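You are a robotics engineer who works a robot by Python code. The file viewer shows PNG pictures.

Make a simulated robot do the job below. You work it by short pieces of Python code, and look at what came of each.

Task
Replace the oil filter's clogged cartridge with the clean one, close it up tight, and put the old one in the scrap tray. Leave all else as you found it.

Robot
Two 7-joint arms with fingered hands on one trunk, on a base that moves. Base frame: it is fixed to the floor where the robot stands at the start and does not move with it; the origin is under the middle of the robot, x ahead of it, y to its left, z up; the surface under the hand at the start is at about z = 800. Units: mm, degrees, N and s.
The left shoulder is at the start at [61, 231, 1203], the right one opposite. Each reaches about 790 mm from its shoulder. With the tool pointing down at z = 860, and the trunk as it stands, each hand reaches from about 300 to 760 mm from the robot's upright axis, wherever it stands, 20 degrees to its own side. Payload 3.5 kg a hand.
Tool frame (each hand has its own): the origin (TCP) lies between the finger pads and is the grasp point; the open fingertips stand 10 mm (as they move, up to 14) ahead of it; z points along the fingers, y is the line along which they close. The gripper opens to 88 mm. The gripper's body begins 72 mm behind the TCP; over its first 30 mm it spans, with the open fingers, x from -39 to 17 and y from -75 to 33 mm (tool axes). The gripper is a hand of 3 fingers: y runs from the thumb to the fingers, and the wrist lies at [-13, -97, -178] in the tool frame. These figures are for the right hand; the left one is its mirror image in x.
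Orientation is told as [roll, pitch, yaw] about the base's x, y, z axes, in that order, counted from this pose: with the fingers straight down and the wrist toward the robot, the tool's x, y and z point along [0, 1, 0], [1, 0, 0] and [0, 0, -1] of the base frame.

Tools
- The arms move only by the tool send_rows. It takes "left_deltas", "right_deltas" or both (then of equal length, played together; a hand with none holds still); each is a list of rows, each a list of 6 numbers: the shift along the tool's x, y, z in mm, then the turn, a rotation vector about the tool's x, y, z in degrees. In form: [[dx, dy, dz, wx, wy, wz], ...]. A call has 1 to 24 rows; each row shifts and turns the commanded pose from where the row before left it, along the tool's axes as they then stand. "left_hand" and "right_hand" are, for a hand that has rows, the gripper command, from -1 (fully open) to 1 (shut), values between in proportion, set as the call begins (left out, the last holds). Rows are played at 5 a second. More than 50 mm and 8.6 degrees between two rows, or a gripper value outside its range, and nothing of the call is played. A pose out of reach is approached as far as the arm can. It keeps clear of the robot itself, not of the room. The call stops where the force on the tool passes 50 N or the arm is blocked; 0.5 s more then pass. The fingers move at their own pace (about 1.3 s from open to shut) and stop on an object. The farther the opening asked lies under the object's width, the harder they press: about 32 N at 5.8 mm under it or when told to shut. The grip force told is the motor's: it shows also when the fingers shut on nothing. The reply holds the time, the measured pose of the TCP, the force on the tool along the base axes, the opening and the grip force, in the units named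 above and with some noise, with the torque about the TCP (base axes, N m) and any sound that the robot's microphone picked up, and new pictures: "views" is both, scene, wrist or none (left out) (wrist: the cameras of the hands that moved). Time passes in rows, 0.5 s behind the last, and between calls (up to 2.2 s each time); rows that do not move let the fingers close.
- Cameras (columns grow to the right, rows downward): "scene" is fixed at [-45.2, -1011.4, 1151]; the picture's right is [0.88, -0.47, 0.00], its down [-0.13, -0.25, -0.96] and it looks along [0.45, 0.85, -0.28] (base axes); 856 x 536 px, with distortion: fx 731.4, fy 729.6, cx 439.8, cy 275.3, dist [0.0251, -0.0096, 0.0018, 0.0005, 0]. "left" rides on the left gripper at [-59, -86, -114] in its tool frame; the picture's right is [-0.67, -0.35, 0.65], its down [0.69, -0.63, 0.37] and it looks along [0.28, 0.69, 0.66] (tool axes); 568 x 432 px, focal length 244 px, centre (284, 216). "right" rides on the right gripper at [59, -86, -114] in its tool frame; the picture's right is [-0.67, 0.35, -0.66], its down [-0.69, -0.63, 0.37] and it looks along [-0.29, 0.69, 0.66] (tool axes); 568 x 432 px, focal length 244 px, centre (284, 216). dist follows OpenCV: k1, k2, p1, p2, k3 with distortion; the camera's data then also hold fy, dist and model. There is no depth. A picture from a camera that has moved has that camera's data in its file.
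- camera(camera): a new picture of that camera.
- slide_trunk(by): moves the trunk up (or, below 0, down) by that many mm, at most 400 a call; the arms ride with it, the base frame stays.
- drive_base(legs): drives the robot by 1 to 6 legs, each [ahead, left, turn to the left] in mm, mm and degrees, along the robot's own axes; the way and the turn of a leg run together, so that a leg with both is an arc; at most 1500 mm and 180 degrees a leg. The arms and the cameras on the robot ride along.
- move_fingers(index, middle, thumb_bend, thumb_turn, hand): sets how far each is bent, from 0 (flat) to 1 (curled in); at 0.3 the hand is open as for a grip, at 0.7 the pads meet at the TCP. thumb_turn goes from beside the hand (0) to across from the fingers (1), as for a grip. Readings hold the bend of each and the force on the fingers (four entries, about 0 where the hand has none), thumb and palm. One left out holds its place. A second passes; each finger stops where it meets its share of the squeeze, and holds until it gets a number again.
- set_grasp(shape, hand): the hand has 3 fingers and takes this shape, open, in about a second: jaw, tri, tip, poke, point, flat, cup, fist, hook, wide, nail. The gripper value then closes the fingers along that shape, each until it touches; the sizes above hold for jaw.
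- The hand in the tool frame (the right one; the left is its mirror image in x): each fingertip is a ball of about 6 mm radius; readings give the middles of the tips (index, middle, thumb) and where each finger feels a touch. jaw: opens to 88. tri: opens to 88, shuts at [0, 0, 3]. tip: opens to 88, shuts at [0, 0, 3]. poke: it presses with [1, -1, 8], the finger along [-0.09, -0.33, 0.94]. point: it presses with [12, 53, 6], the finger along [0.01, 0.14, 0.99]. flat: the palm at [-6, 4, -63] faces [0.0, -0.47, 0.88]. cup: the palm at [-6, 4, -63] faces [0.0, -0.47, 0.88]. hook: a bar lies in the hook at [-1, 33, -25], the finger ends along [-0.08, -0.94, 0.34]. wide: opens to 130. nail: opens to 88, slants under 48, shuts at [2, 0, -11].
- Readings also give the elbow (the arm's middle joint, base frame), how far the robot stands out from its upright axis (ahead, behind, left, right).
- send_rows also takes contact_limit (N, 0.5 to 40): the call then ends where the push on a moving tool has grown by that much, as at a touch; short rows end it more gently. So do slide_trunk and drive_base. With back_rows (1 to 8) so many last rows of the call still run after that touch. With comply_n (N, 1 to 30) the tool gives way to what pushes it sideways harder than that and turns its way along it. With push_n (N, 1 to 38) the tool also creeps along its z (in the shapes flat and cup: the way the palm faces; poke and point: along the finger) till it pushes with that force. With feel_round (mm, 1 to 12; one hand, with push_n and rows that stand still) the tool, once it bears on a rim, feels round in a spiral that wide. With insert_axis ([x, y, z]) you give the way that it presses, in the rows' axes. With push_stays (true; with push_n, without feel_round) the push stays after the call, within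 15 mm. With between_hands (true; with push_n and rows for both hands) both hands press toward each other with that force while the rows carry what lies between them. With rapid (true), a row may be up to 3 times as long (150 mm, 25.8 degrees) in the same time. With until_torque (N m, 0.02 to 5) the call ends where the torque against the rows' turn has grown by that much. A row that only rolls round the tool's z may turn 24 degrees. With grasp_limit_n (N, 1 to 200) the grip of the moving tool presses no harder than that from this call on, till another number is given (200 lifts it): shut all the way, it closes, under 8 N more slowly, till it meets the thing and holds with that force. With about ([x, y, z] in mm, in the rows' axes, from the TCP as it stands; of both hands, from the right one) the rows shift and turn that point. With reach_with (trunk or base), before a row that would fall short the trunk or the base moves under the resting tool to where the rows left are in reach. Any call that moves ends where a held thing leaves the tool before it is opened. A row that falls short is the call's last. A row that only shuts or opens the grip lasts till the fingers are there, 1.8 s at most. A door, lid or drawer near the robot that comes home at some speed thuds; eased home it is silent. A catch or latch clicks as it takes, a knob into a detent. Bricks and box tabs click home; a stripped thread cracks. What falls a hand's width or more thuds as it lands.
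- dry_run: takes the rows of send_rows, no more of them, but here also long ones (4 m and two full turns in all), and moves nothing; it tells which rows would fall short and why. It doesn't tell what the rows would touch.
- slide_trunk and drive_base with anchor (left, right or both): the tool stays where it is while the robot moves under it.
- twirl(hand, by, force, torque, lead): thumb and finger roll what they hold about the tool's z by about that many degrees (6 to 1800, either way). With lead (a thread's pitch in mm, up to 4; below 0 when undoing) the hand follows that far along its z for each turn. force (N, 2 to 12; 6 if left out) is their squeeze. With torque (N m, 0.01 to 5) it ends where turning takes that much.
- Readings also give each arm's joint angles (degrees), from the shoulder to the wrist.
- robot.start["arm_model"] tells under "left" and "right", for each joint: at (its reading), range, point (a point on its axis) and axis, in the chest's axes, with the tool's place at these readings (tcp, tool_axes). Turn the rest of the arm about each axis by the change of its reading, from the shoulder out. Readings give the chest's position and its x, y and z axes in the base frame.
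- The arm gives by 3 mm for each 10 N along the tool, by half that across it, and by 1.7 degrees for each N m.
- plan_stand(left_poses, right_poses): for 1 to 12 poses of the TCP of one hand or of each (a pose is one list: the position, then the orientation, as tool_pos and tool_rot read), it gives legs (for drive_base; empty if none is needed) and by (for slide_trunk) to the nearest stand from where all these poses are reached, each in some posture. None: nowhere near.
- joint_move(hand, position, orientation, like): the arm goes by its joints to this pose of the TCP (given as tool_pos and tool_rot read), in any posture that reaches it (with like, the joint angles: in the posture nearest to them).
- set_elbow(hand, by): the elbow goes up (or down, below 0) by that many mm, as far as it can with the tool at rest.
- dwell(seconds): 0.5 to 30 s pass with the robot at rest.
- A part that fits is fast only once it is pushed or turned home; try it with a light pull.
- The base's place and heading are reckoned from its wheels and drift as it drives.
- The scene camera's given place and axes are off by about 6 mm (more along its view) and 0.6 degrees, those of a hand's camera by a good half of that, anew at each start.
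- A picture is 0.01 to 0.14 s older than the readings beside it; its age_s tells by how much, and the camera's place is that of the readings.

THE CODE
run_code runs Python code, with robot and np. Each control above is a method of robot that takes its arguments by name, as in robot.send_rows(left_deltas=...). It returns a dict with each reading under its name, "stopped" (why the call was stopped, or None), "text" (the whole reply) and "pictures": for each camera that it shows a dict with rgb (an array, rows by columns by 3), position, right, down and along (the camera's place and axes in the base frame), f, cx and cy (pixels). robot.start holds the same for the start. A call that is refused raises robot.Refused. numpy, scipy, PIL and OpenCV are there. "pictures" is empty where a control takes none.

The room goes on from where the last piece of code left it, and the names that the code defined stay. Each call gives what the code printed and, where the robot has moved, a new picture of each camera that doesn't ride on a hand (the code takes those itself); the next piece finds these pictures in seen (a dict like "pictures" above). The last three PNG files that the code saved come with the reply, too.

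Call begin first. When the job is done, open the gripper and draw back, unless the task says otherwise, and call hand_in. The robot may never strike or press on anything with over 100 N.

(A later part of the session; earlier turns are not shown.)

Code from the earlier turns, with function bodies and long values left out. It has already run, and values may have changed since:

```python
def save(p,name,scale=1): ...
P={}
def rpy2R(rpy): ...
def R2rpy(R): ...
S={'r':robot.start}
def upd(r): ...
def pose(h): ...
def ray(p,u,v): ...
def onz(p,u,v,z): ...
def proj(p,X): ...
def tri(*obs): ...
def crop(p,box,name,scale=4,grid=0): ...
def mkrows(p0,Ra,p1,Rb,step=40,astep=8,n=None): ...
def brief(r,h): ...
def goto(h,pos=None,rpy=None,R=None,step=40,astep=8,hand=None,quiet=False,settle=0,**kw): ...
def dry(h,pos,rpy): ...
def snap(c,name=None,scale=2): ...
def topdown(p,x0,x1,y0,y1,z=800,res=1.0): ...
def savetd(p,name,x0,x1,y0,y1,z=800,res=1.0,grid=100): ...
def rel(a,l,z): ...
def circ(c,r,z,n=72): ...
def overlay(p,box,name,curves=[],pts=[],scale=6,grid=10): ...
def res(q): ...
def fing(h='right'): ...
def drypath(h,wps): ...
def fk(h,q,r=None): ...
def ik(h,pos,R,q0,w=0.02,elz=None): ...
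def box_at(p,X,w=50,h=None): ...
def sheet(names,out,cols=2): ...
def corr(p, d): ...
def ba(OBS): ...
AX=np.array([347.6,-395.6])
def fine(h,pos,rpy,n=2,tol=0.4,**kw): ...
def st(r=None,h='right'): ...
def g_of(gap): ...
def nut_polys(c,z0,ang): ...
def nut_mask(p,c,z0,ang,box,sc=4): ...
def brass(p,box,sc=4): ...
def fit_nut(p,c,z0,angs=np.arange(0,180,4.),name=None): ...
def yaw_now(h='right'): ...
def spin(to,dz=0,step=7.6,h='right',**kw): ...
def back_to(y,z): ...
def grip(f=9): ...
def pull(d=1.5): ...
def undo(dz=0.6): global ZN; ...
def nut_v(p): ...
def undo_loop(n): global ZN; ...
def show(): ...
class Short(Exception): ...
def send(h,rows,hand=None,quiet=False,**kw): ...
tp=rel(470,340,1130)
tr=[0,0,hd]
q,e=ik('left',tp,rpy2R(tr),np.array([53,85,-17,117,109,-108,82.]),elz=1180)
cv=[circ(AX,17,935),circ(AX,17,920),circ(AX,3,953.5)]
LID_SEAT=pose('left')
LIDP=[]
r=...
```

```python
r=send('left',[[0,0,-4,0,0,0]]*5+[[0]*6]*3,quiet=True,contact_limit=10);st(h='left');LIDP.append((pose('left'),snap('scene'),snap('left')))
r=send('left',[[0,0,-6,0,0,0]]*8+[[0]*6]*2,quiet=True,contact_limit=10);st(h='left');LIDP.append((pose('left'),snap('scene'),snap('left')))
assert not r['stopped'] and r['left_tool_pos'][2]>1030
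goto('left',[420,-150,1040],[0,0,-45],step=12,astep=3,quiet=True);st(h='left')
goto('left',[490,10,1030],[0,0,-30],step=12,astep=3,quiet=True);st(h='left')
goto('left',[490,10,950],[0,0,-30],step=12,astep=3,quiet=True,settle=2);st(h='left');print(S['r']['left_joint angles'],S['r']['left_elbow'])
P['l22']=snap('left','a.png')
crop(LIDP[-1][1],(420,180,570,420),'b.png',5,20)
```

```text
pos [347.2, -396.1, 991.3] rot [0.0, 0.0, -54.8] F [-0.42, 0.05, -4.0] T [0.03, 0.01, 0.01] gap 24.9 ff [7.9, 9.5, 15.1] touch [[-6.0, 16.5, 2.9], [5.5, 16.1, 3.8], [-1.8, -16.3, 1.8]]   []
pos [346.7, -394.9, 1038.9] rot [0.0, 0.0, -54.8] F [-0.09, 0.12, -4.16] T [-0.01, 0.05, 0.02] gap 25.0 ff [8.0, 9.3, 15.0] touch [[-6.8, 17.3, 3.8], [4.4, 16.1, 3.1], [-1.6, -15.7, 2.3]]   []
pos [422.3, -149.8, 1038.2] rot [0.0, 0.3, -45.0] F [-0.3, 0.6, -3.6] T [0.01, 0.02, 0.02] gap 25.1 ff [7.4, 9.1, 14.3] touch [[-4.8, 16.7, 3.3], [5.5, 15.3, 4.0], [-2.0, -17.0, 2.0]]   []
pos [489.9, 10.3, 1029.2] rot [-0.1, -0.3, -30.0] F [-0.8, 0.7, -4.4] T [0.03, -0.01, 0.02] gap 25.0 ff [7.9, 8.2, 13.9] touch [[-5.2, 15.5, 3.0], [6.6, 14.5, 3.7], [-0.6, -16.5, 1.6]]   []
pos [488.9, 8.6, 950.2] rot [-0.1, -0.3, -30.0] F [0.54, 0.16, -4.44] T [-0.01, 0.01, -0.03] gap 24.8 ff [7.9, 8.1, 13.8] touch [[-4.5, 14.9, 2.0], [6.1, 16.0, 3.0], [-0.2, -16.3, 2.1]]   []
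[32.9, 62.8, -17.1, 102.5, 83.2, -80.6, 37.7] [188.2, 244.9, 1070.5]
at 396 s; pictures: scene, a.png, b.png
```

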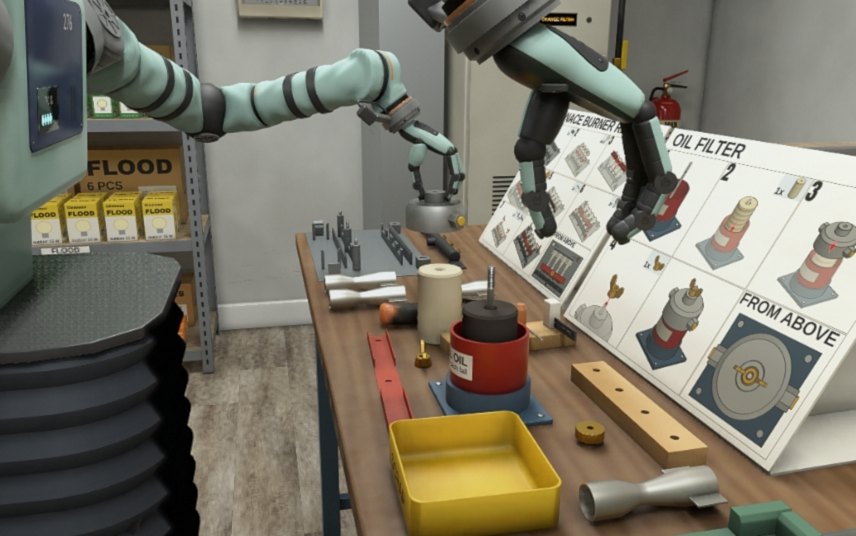

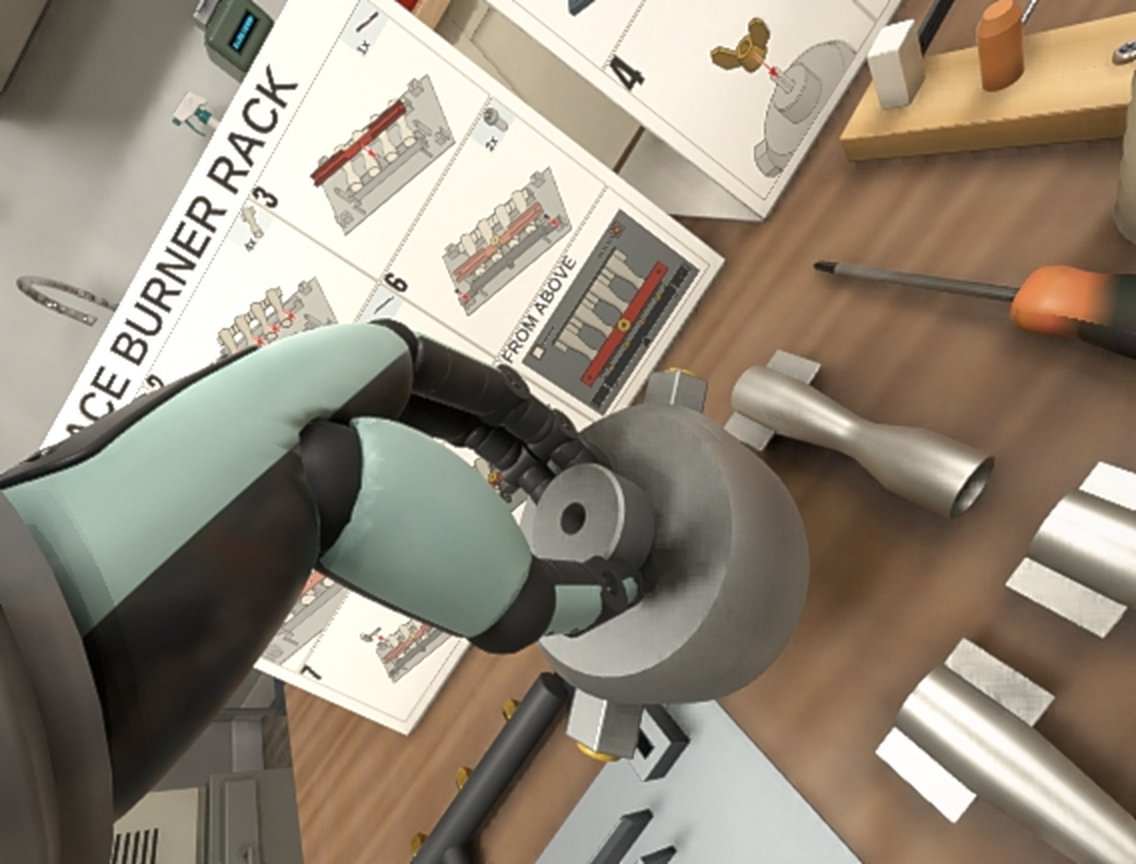

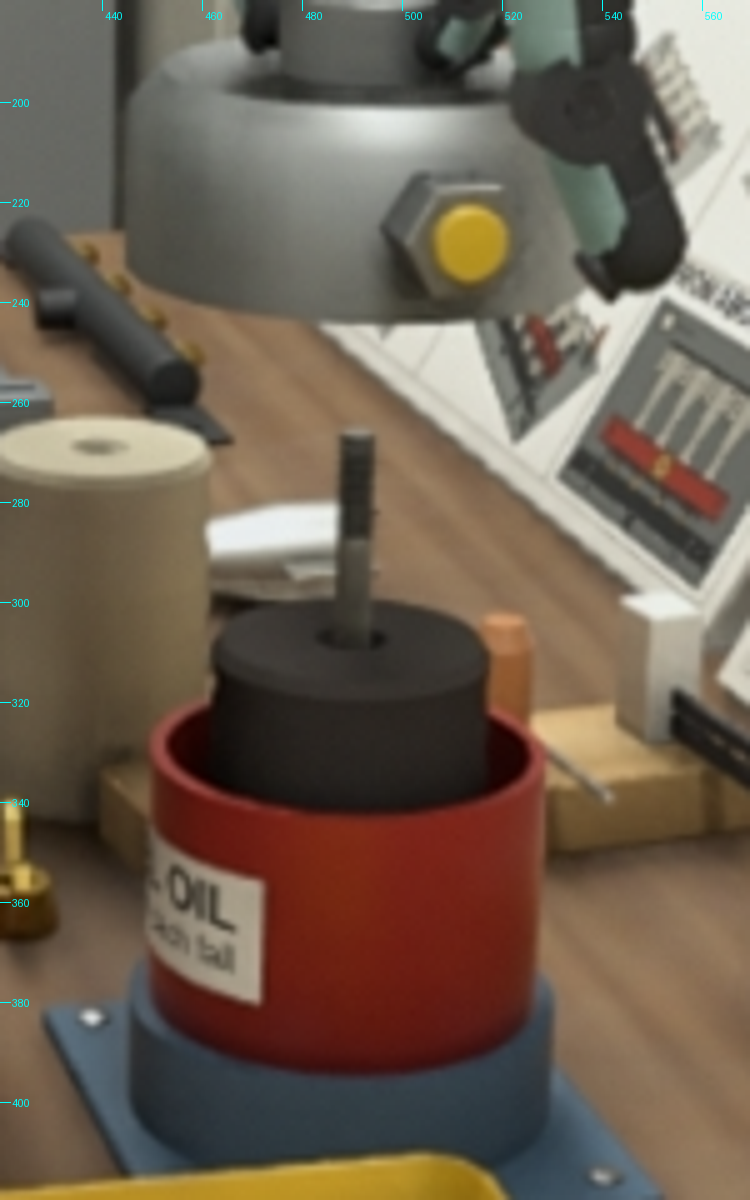

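```python
send('right',[[0]*6]*2,hand=g_of(76),quiet=True)
goto('right',[300,-480,1040],[0,0,-10],step=30,quiet=True);st();print(S['r']['right_joint angles'])
goto('right',[*AX,1000],[0,0,0],step=30,quiet=True);st()
fine('right',np.array([*AX,985]),[0,0,0]);P['o0']=snap('right')
goto('right',[*AX,930],[0,0,0],step=8,quiet=True,contact_limit=4);st()
P['o1']=snap('right')
r=goto('right',[*AX,901],[0,0,0],step=3,quiet=True,contact_limit=3);st();print(S['r']['right_joint angles'],S['r']['right_elbow'])
P['o2']=snap('right');P['s']=snap('scene')
cv=[circ(AX,27,908.5),circ(AX,40,883),circ(AX,3,953.5)]
overlay(P['o0'],(120,190,320,390),'/tmp/t/0.bmp',cv,[],4,20);crop(P['o2'],(180,160,380,360),'/tmp/t/1.bmp',4,20);sheet(['/tmp/t/0.bmp','/tmp/t/1.bmp'],'a.png')
crop(P['s'],(400,200,580,400),'b.png',5,20)
```

```text
pos [300.7, -479.9, 1039.7] rot [0.0, 0.0, -10.1] F [0.6, -0.1, 0.0] T [-0.01, -0.03, 0.01] gap 74.7 ff [0.0, 0.0, 0.1] touch None   []
[62.2, 64.1, -41.2, 126.3, 90.7, -108.1, 98.2]
pos [345.8, -394.5, 1001.3] rot [-0.2, -0.2, 0.0] F [-0.2, 0.2, 0.6] T [0.01, 0.03, -0.05] gap 74.7 ff [0.0, 0.0, 0.0] touch None   []
pos [349.3, -395.2, 928.9] rot [-0.3, -0.2, 0.3] F [0.3, -0.8, 0.0] T [0.02, 0.0, -0.01] gap 74.7 ff [0.1, 0.1, 0.0] touch None   []
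pos [348.1, -395.6, 902.9] rot [0.2, -0.3, -0.2] F [-0.2, -0.2, -0.1] T [0.01, -0.02, 0.0] gap 74.7 ff [0.1, 0.0, 0.0] touch None   []
[54.0, 43.0, -53.2, 112.4, 61.5, -93.1, 85.0] [62.9, -629.5, 1050.7]
at 407 s; pictures: scene, a.png, b.png
```

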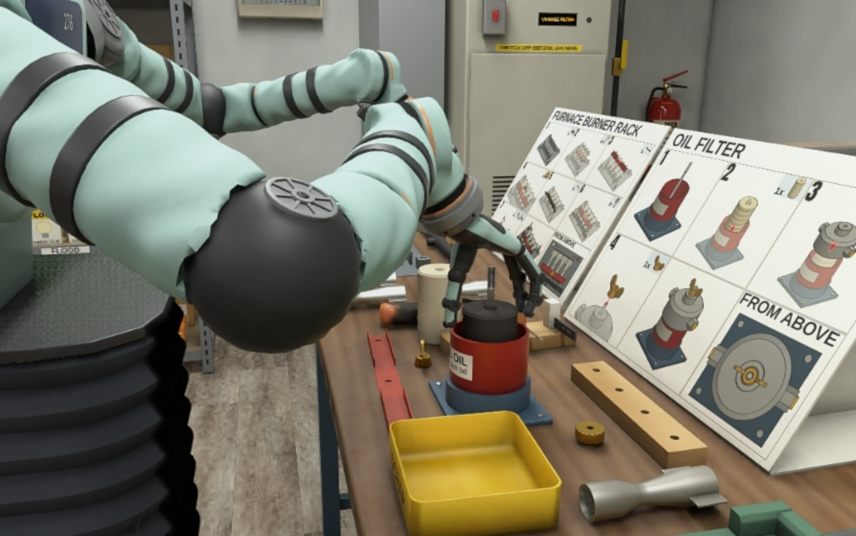

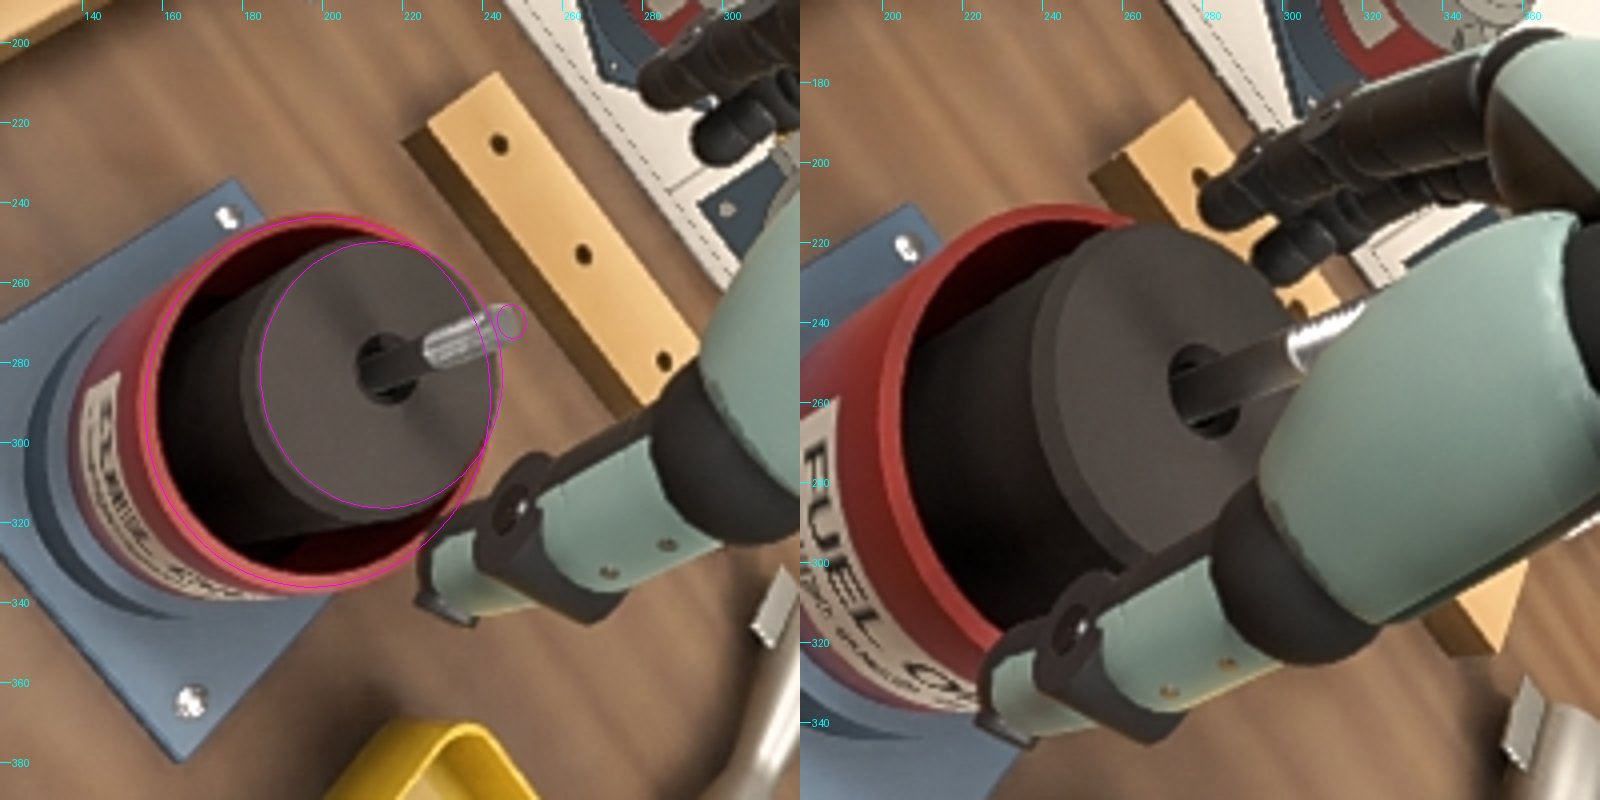

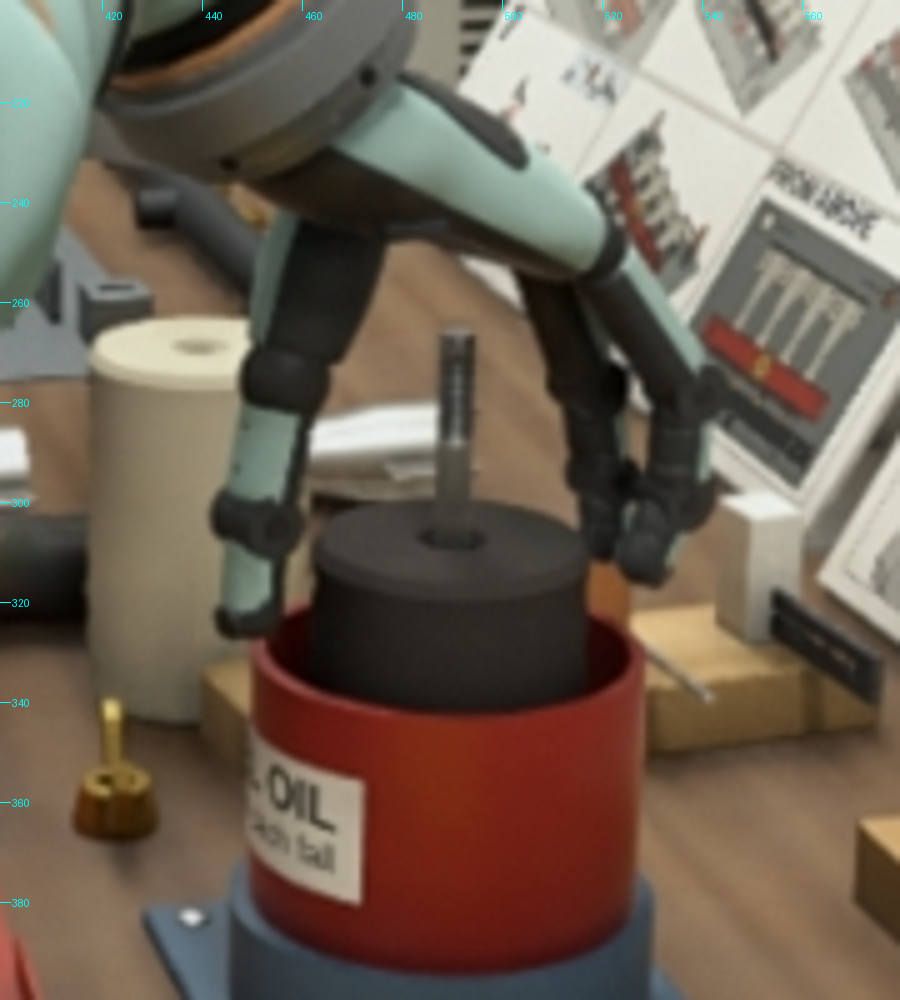

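```python
r=goto('right',[*AX,897.5],[0,0,0],step=2,quiet=True,contact_limit=3,settle=1);st()
r=send('right',[[0]*6]*4,hand=1,grasp_limit_n=13,quiet=True);st();fing()
OLD_SEAT=pose('right');P['o3']=snap('right');P['so3']=snap('scene')
OLDP=[]
for i,(d,n) in enumerate([(2,5),(6,8),(6,8),(6,6),(5,5)]):
    p,_=pose('right')
    r=goto('right',[*AX,p[2]+d*n],[0,0,0],step=d,quiet=True,contact_limit=8,settle=3);st()
    OLDP.append((pose('right'),snap('scene'),snap('right')))
    if r['stopped']:break
crop(OLDP[-1][1],(400,100,580,420),'b.png',4,20)
crop(P['o3'],(160,160,380,380),'/tmp/t/0.bmp',4,20);crop(OLDP[-1][2],(160,160,380,380),'/tmp/t/1.bmp',4,20);sheet(['/tmp/t/0.bmp','/tmp/t/1.bmp'],'a.png')
```

```text
pos [346.9, -394.9, 896.0] rot [0.3, 0.1, 0.0] F [0.1, -0.8, -0.1] T [-0.01, 0.01, -0.02] gap 74.7 ff [0.0, 0.0, 0.1] touch None   []
pos [347.0, -394.7, 895.8] rot [0.3, 0.1, 0.0] F [0.23, -0.01, 0.0] T [0.04, 0.0, 0.05] gap 48.7 ff [6.5, 6.3, 12.8] touch [[7.2, 29.7, 3.0], [-6.7, 28.6, 3.8], [0.3, -27.6, 2.0]]   []
{'right_finger_gap': 48.7, 'right_shape': 'tri', 'right_bend': [0.46, 0.46, 0.51, 1.0], 'right_finger forces': [6.5, 6.3, 0.1, 0.0, 12.8, 0.0], 'right_fingertips': [[6.7, 32.0, 3.0], [-7.2, 31.5, 2.5], [-0.1, -31.2, 2.0]], 'right_touch': [[7.2, 29.7, 3.0], [-6.7, 28.6, 3.8], [0.3, -27.6, 2.0]]}
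pos [346.5, -396.7, 907.6] rot [-0.3, 0.1, 0.0] F [-0.13, 0.08, -1.16] T [0.03, -0.01, 0.0] gap 48.7 ff [6.5, 6.4, 12.8] touch [[7.7, 29.3, 2.7], [-7.4, 29.3, 3.4], [0.0, -26.7, 1.6]]   []
pos [348.4, -395.0, 955.9] rot [0.2, -0.1, 0.1] F [-0.16, 0.06, -1.17] T [0.02, 0.03, -0.03] gap 50.2 ff [6.0, 5.7, 12.1] touch [[8.0, 28.7, 3.3], [-7.1, 29.5, 2.8], [0.1, -26.8, 2.4]]   []
pos [347.5, -396.5, 1003.7] rot [0.2, -0.1, 0.1] F [-0.09, -0.06, -1.07] T [-0.03, 0.02, -0.03] gap 50.2 ff [6.2, 5.9, 12.1] touch [[7.3, 29.5, 3.5], [-6.9, 28.7, 2.5], [0.1, -27.1, 2.8]]   []
pos [347.0, -396.6, 1040.1] rot [-0.3, 0.3, 0.2] F [-0.48, -0.08, -0.83] T [0.0, 0.0, 0.01] gap 50.2 ff [6.2, 5.8, 12.1] touch [[7.6, 28.9, 2.3], [-6.6, 29.0, 2.8], [0.1, -26.7, 2.8]]   []
pos [346.9, -394.0, 1064.1] rot [-0.1, -0.4, 0.1] F [0.06, -0.32, -0.81] T [-0.02, 0.02, 0.0] gap 50.2 ff [6.1, 5.8, 12.0] touch [[8.3, 29.0, 2.9], [-6.4, 29.2, 3.2], [-0.7, -27.4, 2.6]]   []
at 422 s; pictures: scene, b.png, a.png
```

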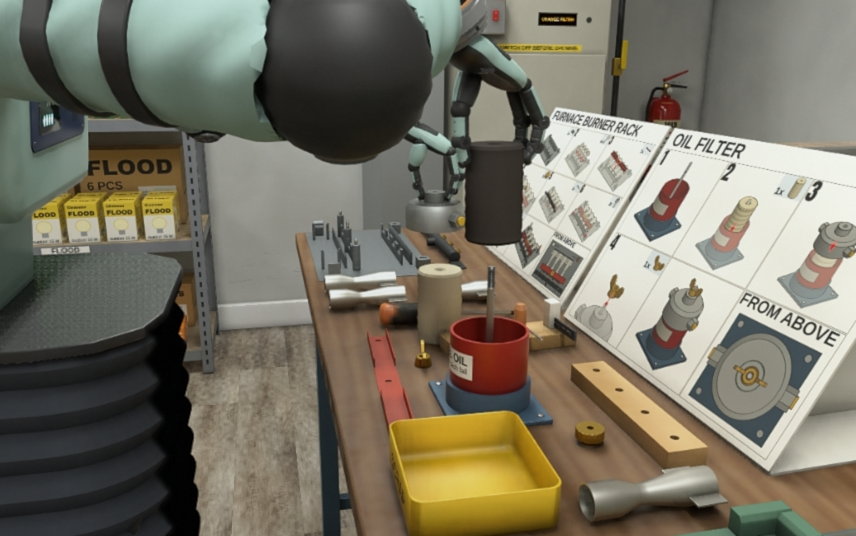

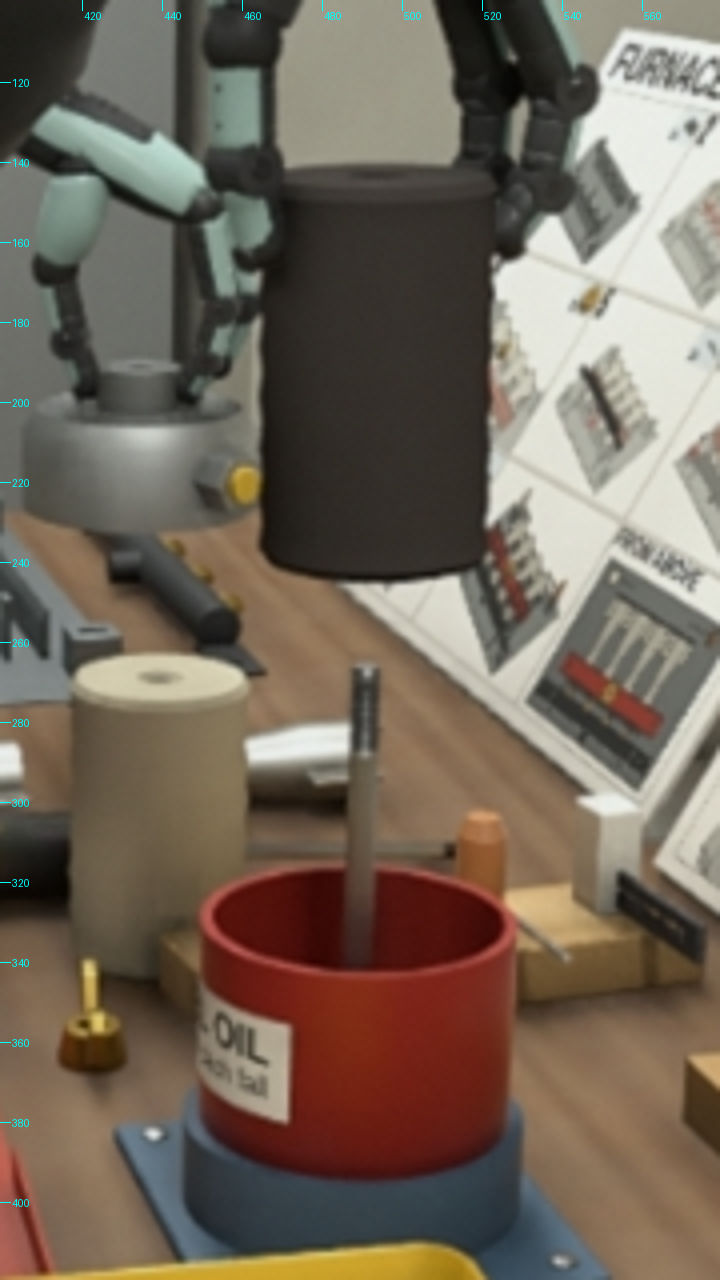

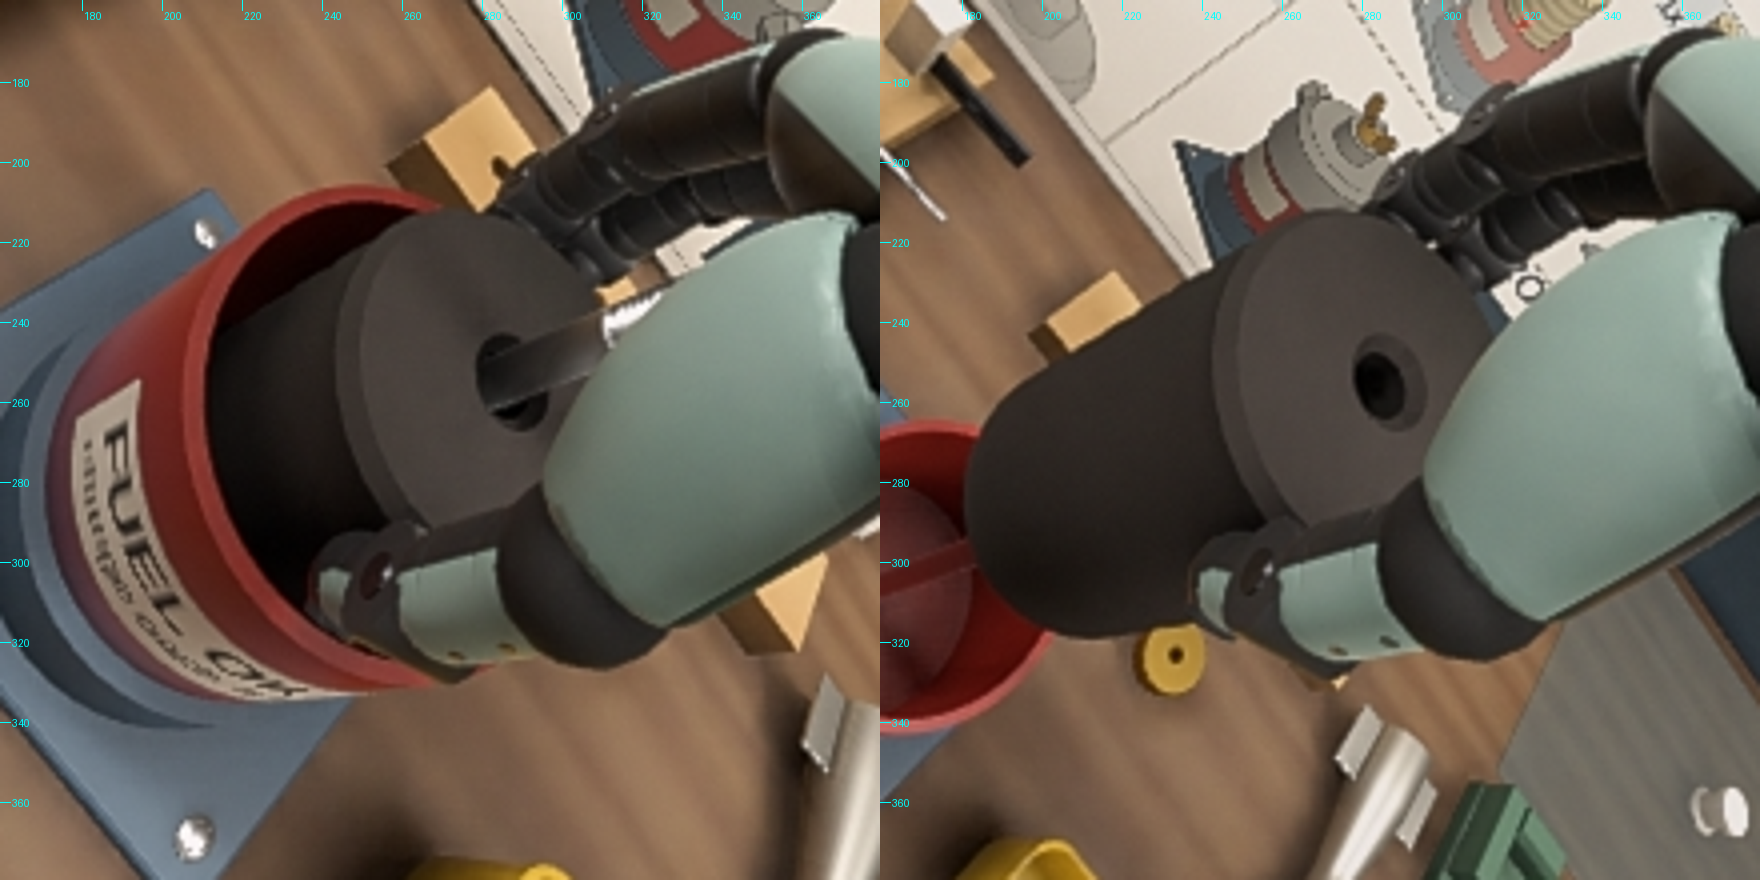

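```python
goto('right',[251,-526,1050],[0,0,-25],step=20,astep=4,quiet=True);st()
P['tr']=snap('right')
goto('right',[251,-526,950],[0,0,-25],step=20,quiet=True,settle=1);st();print(S['r']['right_joint angles'],S['r']['right_elbow'])
P['tr2']=snap('right')
cv=[circ((251,-526),28,803)]
overlay(P['tr'],(0,130,400,432),'a.png',cv,[],2.5,20);overlay(P['tr2'],(0,130,400,432),'b.png',cv,[],2.5,20)
```

```text
pos [249.9, -526.6, 1049.5] rot [-0.2, 0.0, -25.3] F [0.1, -0.3, -1.3] T [0.02, 0.0, 0.04] gap 48.8 ff [6.2, 6.4, 12.7] touch [[6.9, 27.9, 2.9], [-7.0, 28.7, 2.7], [0.1, -26.8, 1.8]]   []
pos [251.6, -525.4, 950.9] rot [0.2, 0.2, -25.3] F [0.3, 0.8, -0.6] T [-0.02, -0.01, -0.03] gap 49.3 ff [6.0, 6.0, 11.9] touch [[7.2, 28.7, 2.4], [-7.0, 29.2, 2.9], [1.2, -27.4, 1.7]]   []
[47.4, 70.8, -46.5, 133.7, 73.8, -104.0, 113.0] [-33.0, -710.2, 1122.5]
at 425 s; pictures: scene, a.png, b.png
```

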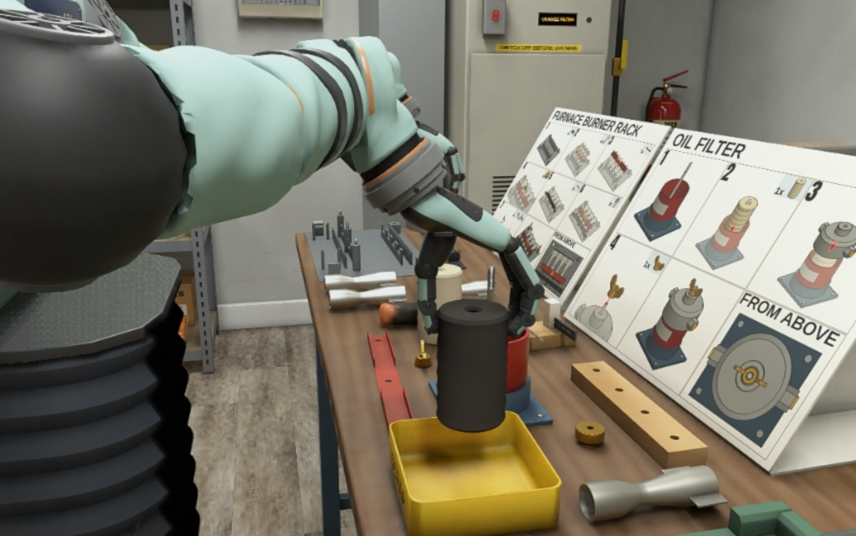

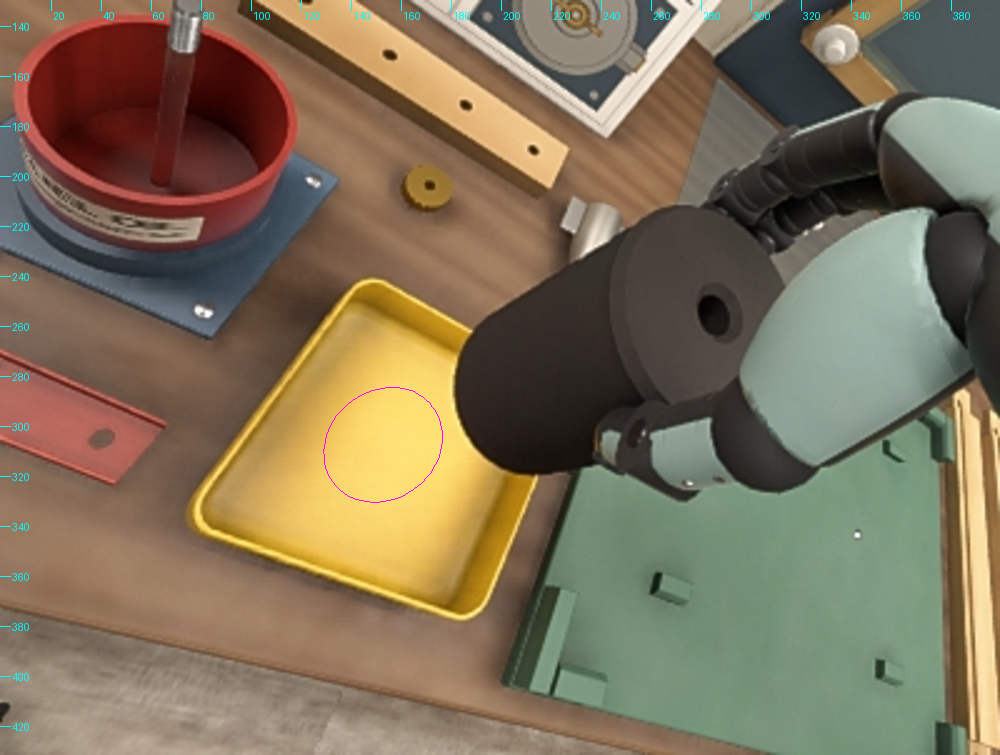

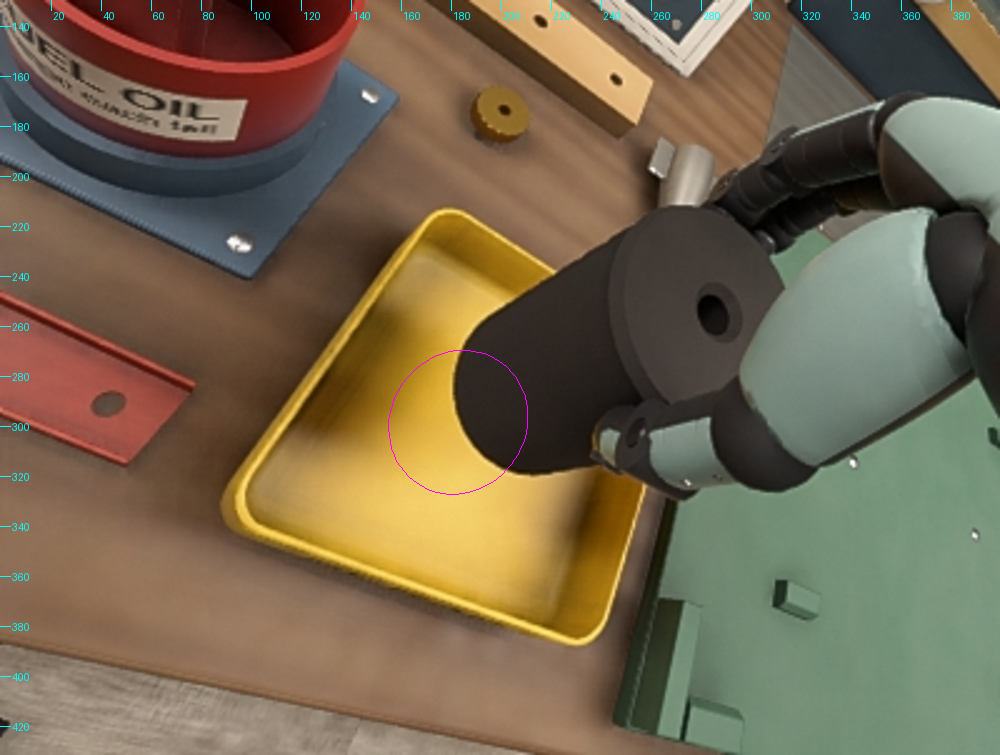

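```python
r=goto('right',[249,-528,900],[0,0,-25],step=10,quiet=True,contact_limit=4);st()
if not r['stopped']:
    r=send('right',[[0,0,1.5,0,0,0]]*22,quiet=True,contact_limit=3);st()
assert r['stopped']
r=send('right',[[0,0,0.6,0,0,0]]+[[0]*6]*3,quiet=True);st()
send('right',[[0]*6]*2,hand=g_of(76),quiet=True);st()
p,_=pose('right')
goto('right',[p[0],p[1],940],step=10,quiet=True)
goto('right',[260,-510,1030],step=25,quiet=True)
P['tr3']=snap('right','a.png')
```

```text
pos [249.3, -527.7, 899.4] rot [0.3, 0.3, -24.9] F [-0.6, -0.4, -1.0] T [-0.03, 0.02, -0.01] gap 49.4 ff [6.1, 6.7, 12.6] touch [[6.8, 29.4, 3.5], [-6.9, 28.9, 3.8], [0.1, -27.0, 2.7]]   []
right t 430.6 stop: stopped in row 11 (right hand): the force on the tool changed by as much as was asked; the commanded pose now lies on the row's line, as far along as the tool got tool_pos=[248.0, -526.3, 888.3] tool_rot=[0.3, 0.2, -24.9] ft_force=[-0.1, -0.2, -0.7] wrist_torque=[0.01, -0.01, -0.03] finger_gap=49.0 grip_force=12.8
   extra {'left_touch': [[-5.2, 15.1, 2.3], [6.2, 15.4, 2.9], [0.1, -18.0, 2.0]], 'right_touch': [[7.0, 28.3, 3.4], [-7.8, 28.7, 4.5], [-0.7, -27.5, 2.4]], "right joints allow a turn about the tool's z of": [40.0, -310.0], 'stopped in row 11 (right hand)': "the force on the tool changed by as much as was asked; the commanded pose now lies on the row's line, as far along as the tool got"}
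pos [248.0, -526.3, 888.3] rot [0.3, 0.2, -24.9] F [-0.1, -0.2, -0.7] T [0.01, -0.01, -0.03] gap 49.0 ff [6.3, 6.4, 13.0] touch [[7.0, 28.3, 3.4], [-7.8, 28.7, 4.5], [-0.7, -27.5, 2.4]] STOP stopped in row 11 (right hand): the force on the tool changed by as much as was asked; the commanded pose now lies on the row's line, as far along as the tool got []
pos [247.9, -526.4, 888.1] rot [0.3, 0.2, -24.9] F [-0.2, 0.19, 0.62] T [0.01, 0.01, 0.0] gap 49.1 ff [5.6, 6.6, 12.1] touch [[6.5, 28.5, 3.1], [-7.5, 29.8, 3.4], [0.3, -26.3, 2.6]]   []
pos [249.0, -525.9, 885.9] rot [0.3, 0.2, -24.9] F [0.29, 0.1, 0.45] T [0.03, -0.04, 0.0] gap 77.8 ff [0.1, 0.0, 0.0] touch None   []
at 436 s; pictures: scene, a.png
```

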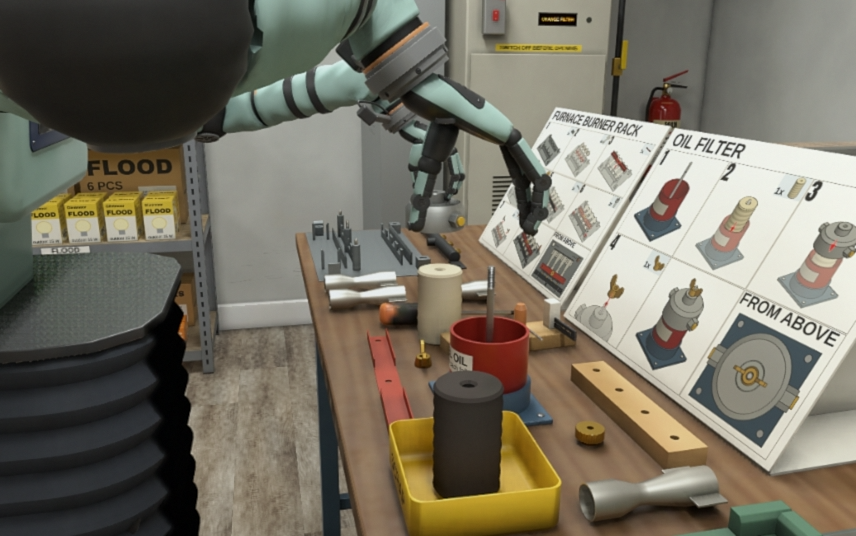

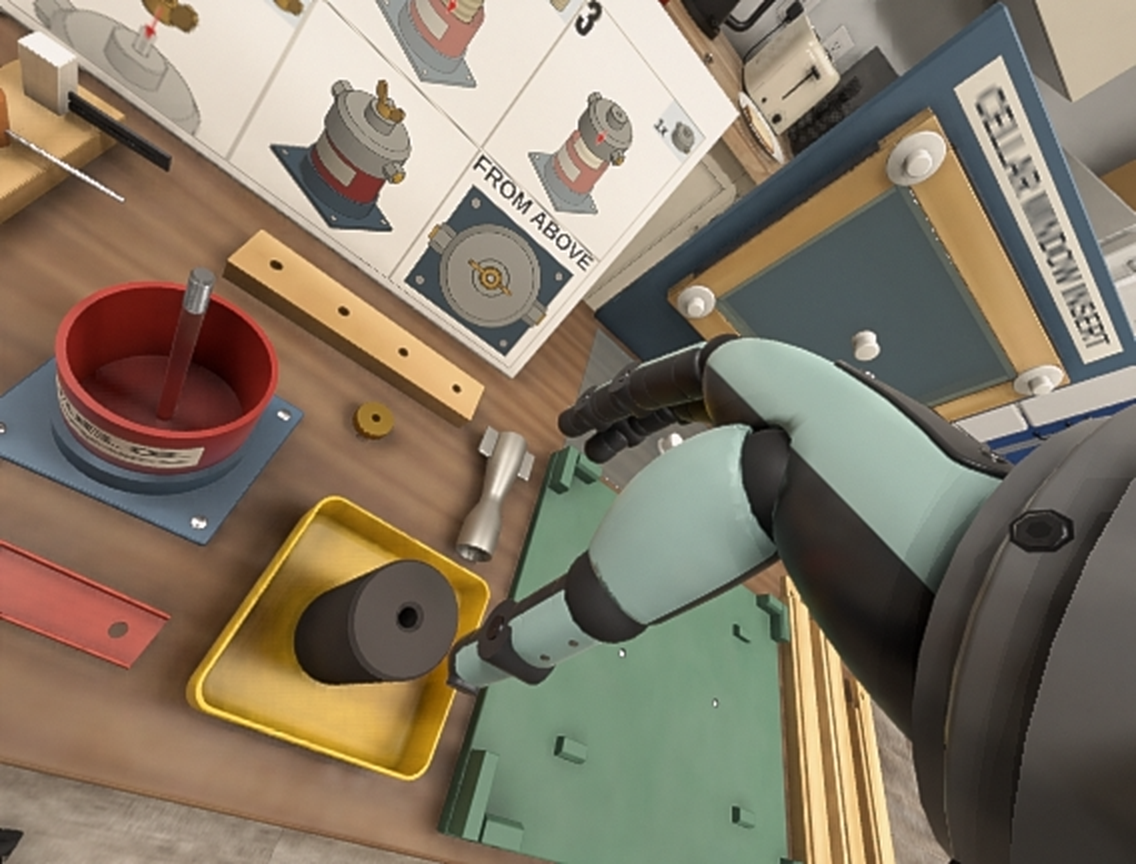

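```python
goto('right',[330,-330,1030],[0,0,0],step=30,quiet=True)
goto('right',[388,-201,1000],[0,0,10],step=30,quiet=True)
goto('right',[388,-201,925],[0,0,10],step=15,quiet=True)
fine('right',np.array([388,-201,917.5]),[0,0,10]);st()
P['c3']=snap('right')
overlay(P['o1'],(190,210,310,330),'/tmp/t/0.bmp',[circ(AX,28,908.5),circ(AX,7,908.5)],[],7,10)
overlay(P['c3'],(190,210,310,330),'/tmp/t/1.bmp',[circ((388,-201),28,897),circ((388,-201),7,897)],[],7,10)
sheet(['/tmp/t/0.bmp','/tmp/t/1.bmp'],'a.png')
```

```text
pos [387.7, -200.8, 916.3] rot [0.1, 0.5, 9.9] F [-0.3, 0.3, 0.3] T [0.03, 0.0, -0.03] gap 77.6 ff [0.0, 0.0, 0.0] touch None   []
at 443 s; pictures: scene, a.png
```

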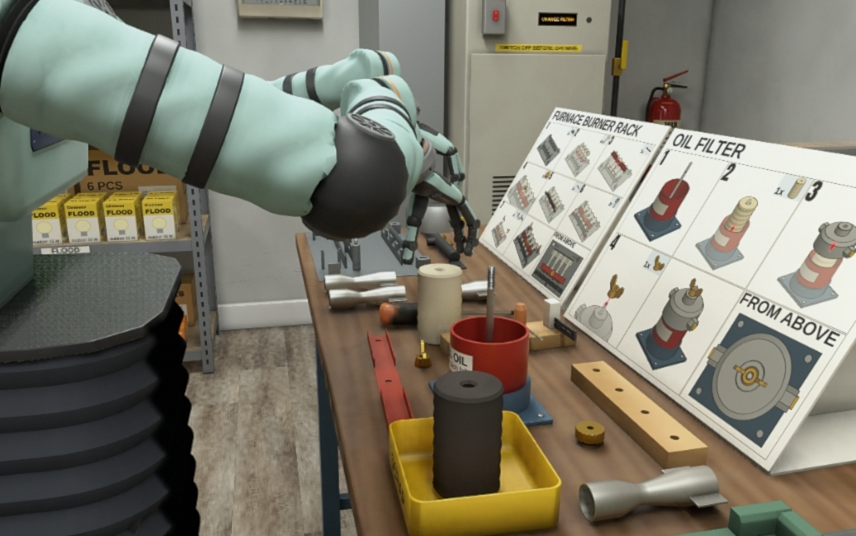

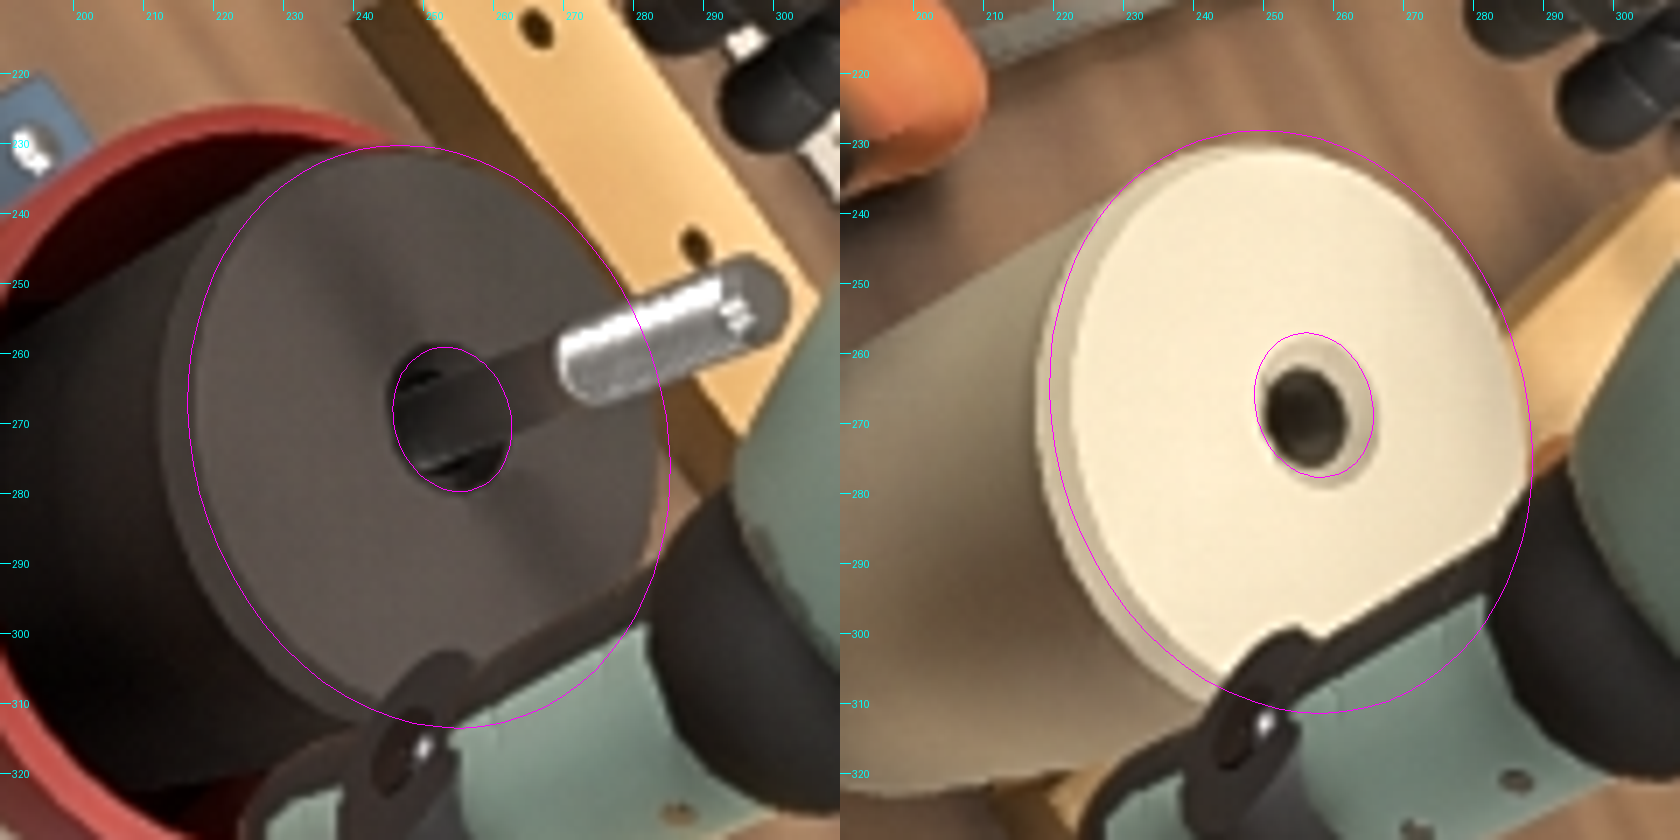

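```python
c=onz(P['c3'],259,269.4,897);print(c)
goto('right',[c[0],c[1],888],[0,0,10],step=4,quiet=True,contact_limit=3);st()
fine('right',np.array([c[0],c[1],885]),[0,0,10],n=3);st()
P['c4']=snap('right')
r=send('right',[[0]*6]*4,hand=1,grasp_limit_n=13,quiet=True);st();fing()
NEW_PICK=pose('right');P['c5']=snap('right')
r=send('right',[[0,0,-4,0,0,0]]*4+[[0]*6]*3,quiet=True);st()
P['c6']=snap('right')
for k,n in enumerate([P['c4'],P['c5'],P['c6'],OLDP[-1][2]]): crop(n,(170,190,330,340),f'/tmp/t/{k}.bmp',5,10)
sheet([f'/tmp/t/{k}.bmp' for k in range(4)],'a.png')
```

```text
[ 387.87425575 -202.85526669  897.        ]
pos [386.5, -205.1, 889.0] rot [0.3, -0.1, 9.9] F [0.2, -0.7, -0.1] T [-0.01, 0.03, 0.01] gap 77.6 ff [0.1, 0.0, 0.1] touch None   []
pos [385.9, -203.7, 887.6] rot [0.0, -0.1, 9.4] F [0.2, -0.2, 0.1] T [-0.01, 0.02, 0.0] gap 77.6 ff [0.0, 0.1, 0.0] touch None   []
pos [385.8, -203.7, 887.4] rot [0.0, -0.1, 9.5] F [-0.09, -0.01, 0.05] T [0.01, -0.01, -0.04] gap 49.7 ff [5.6, 6.6, 12.3] touch [[6.3, 27.5, 4.1], [-6.3, 27.7, 2.7], [-0.9, -27.9, 2.4]]   []
{'right_finger_gap': 49.7, 'right_shape': 'tri', 'right_bend': [0.47, 0.47, 0.48, 1.0], 'right_finger forces': [5.6, 6.6, 0.0, 0.0, 12.3, 0.0], 'right_fingertips': [[7.0, 31.1, 4.1], [-7.9, 31.2, 3.9], [-0.5, -32.2, 3.2]], 'right_touch': [[6.3, 27.5, 4.1], [-6.3, 27.7, 2.7], [-0.9, -27.9, 2.4]]}
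pos [386.8, -204.8, 902.4] rot [0.0, -0.1, 9.5] F [-0.01, -0.14, -0.76] T [-0.02, 0.03, 0.01] gap 49.7 ff [5.6, 6.6, 12.2] touch [[6.0, 27.7, 4.3], [-7.3, 27.9, 4.0], [-0.2, -27.1, 2.9]]   []
at 450 s; pictures: scene, a.png
```

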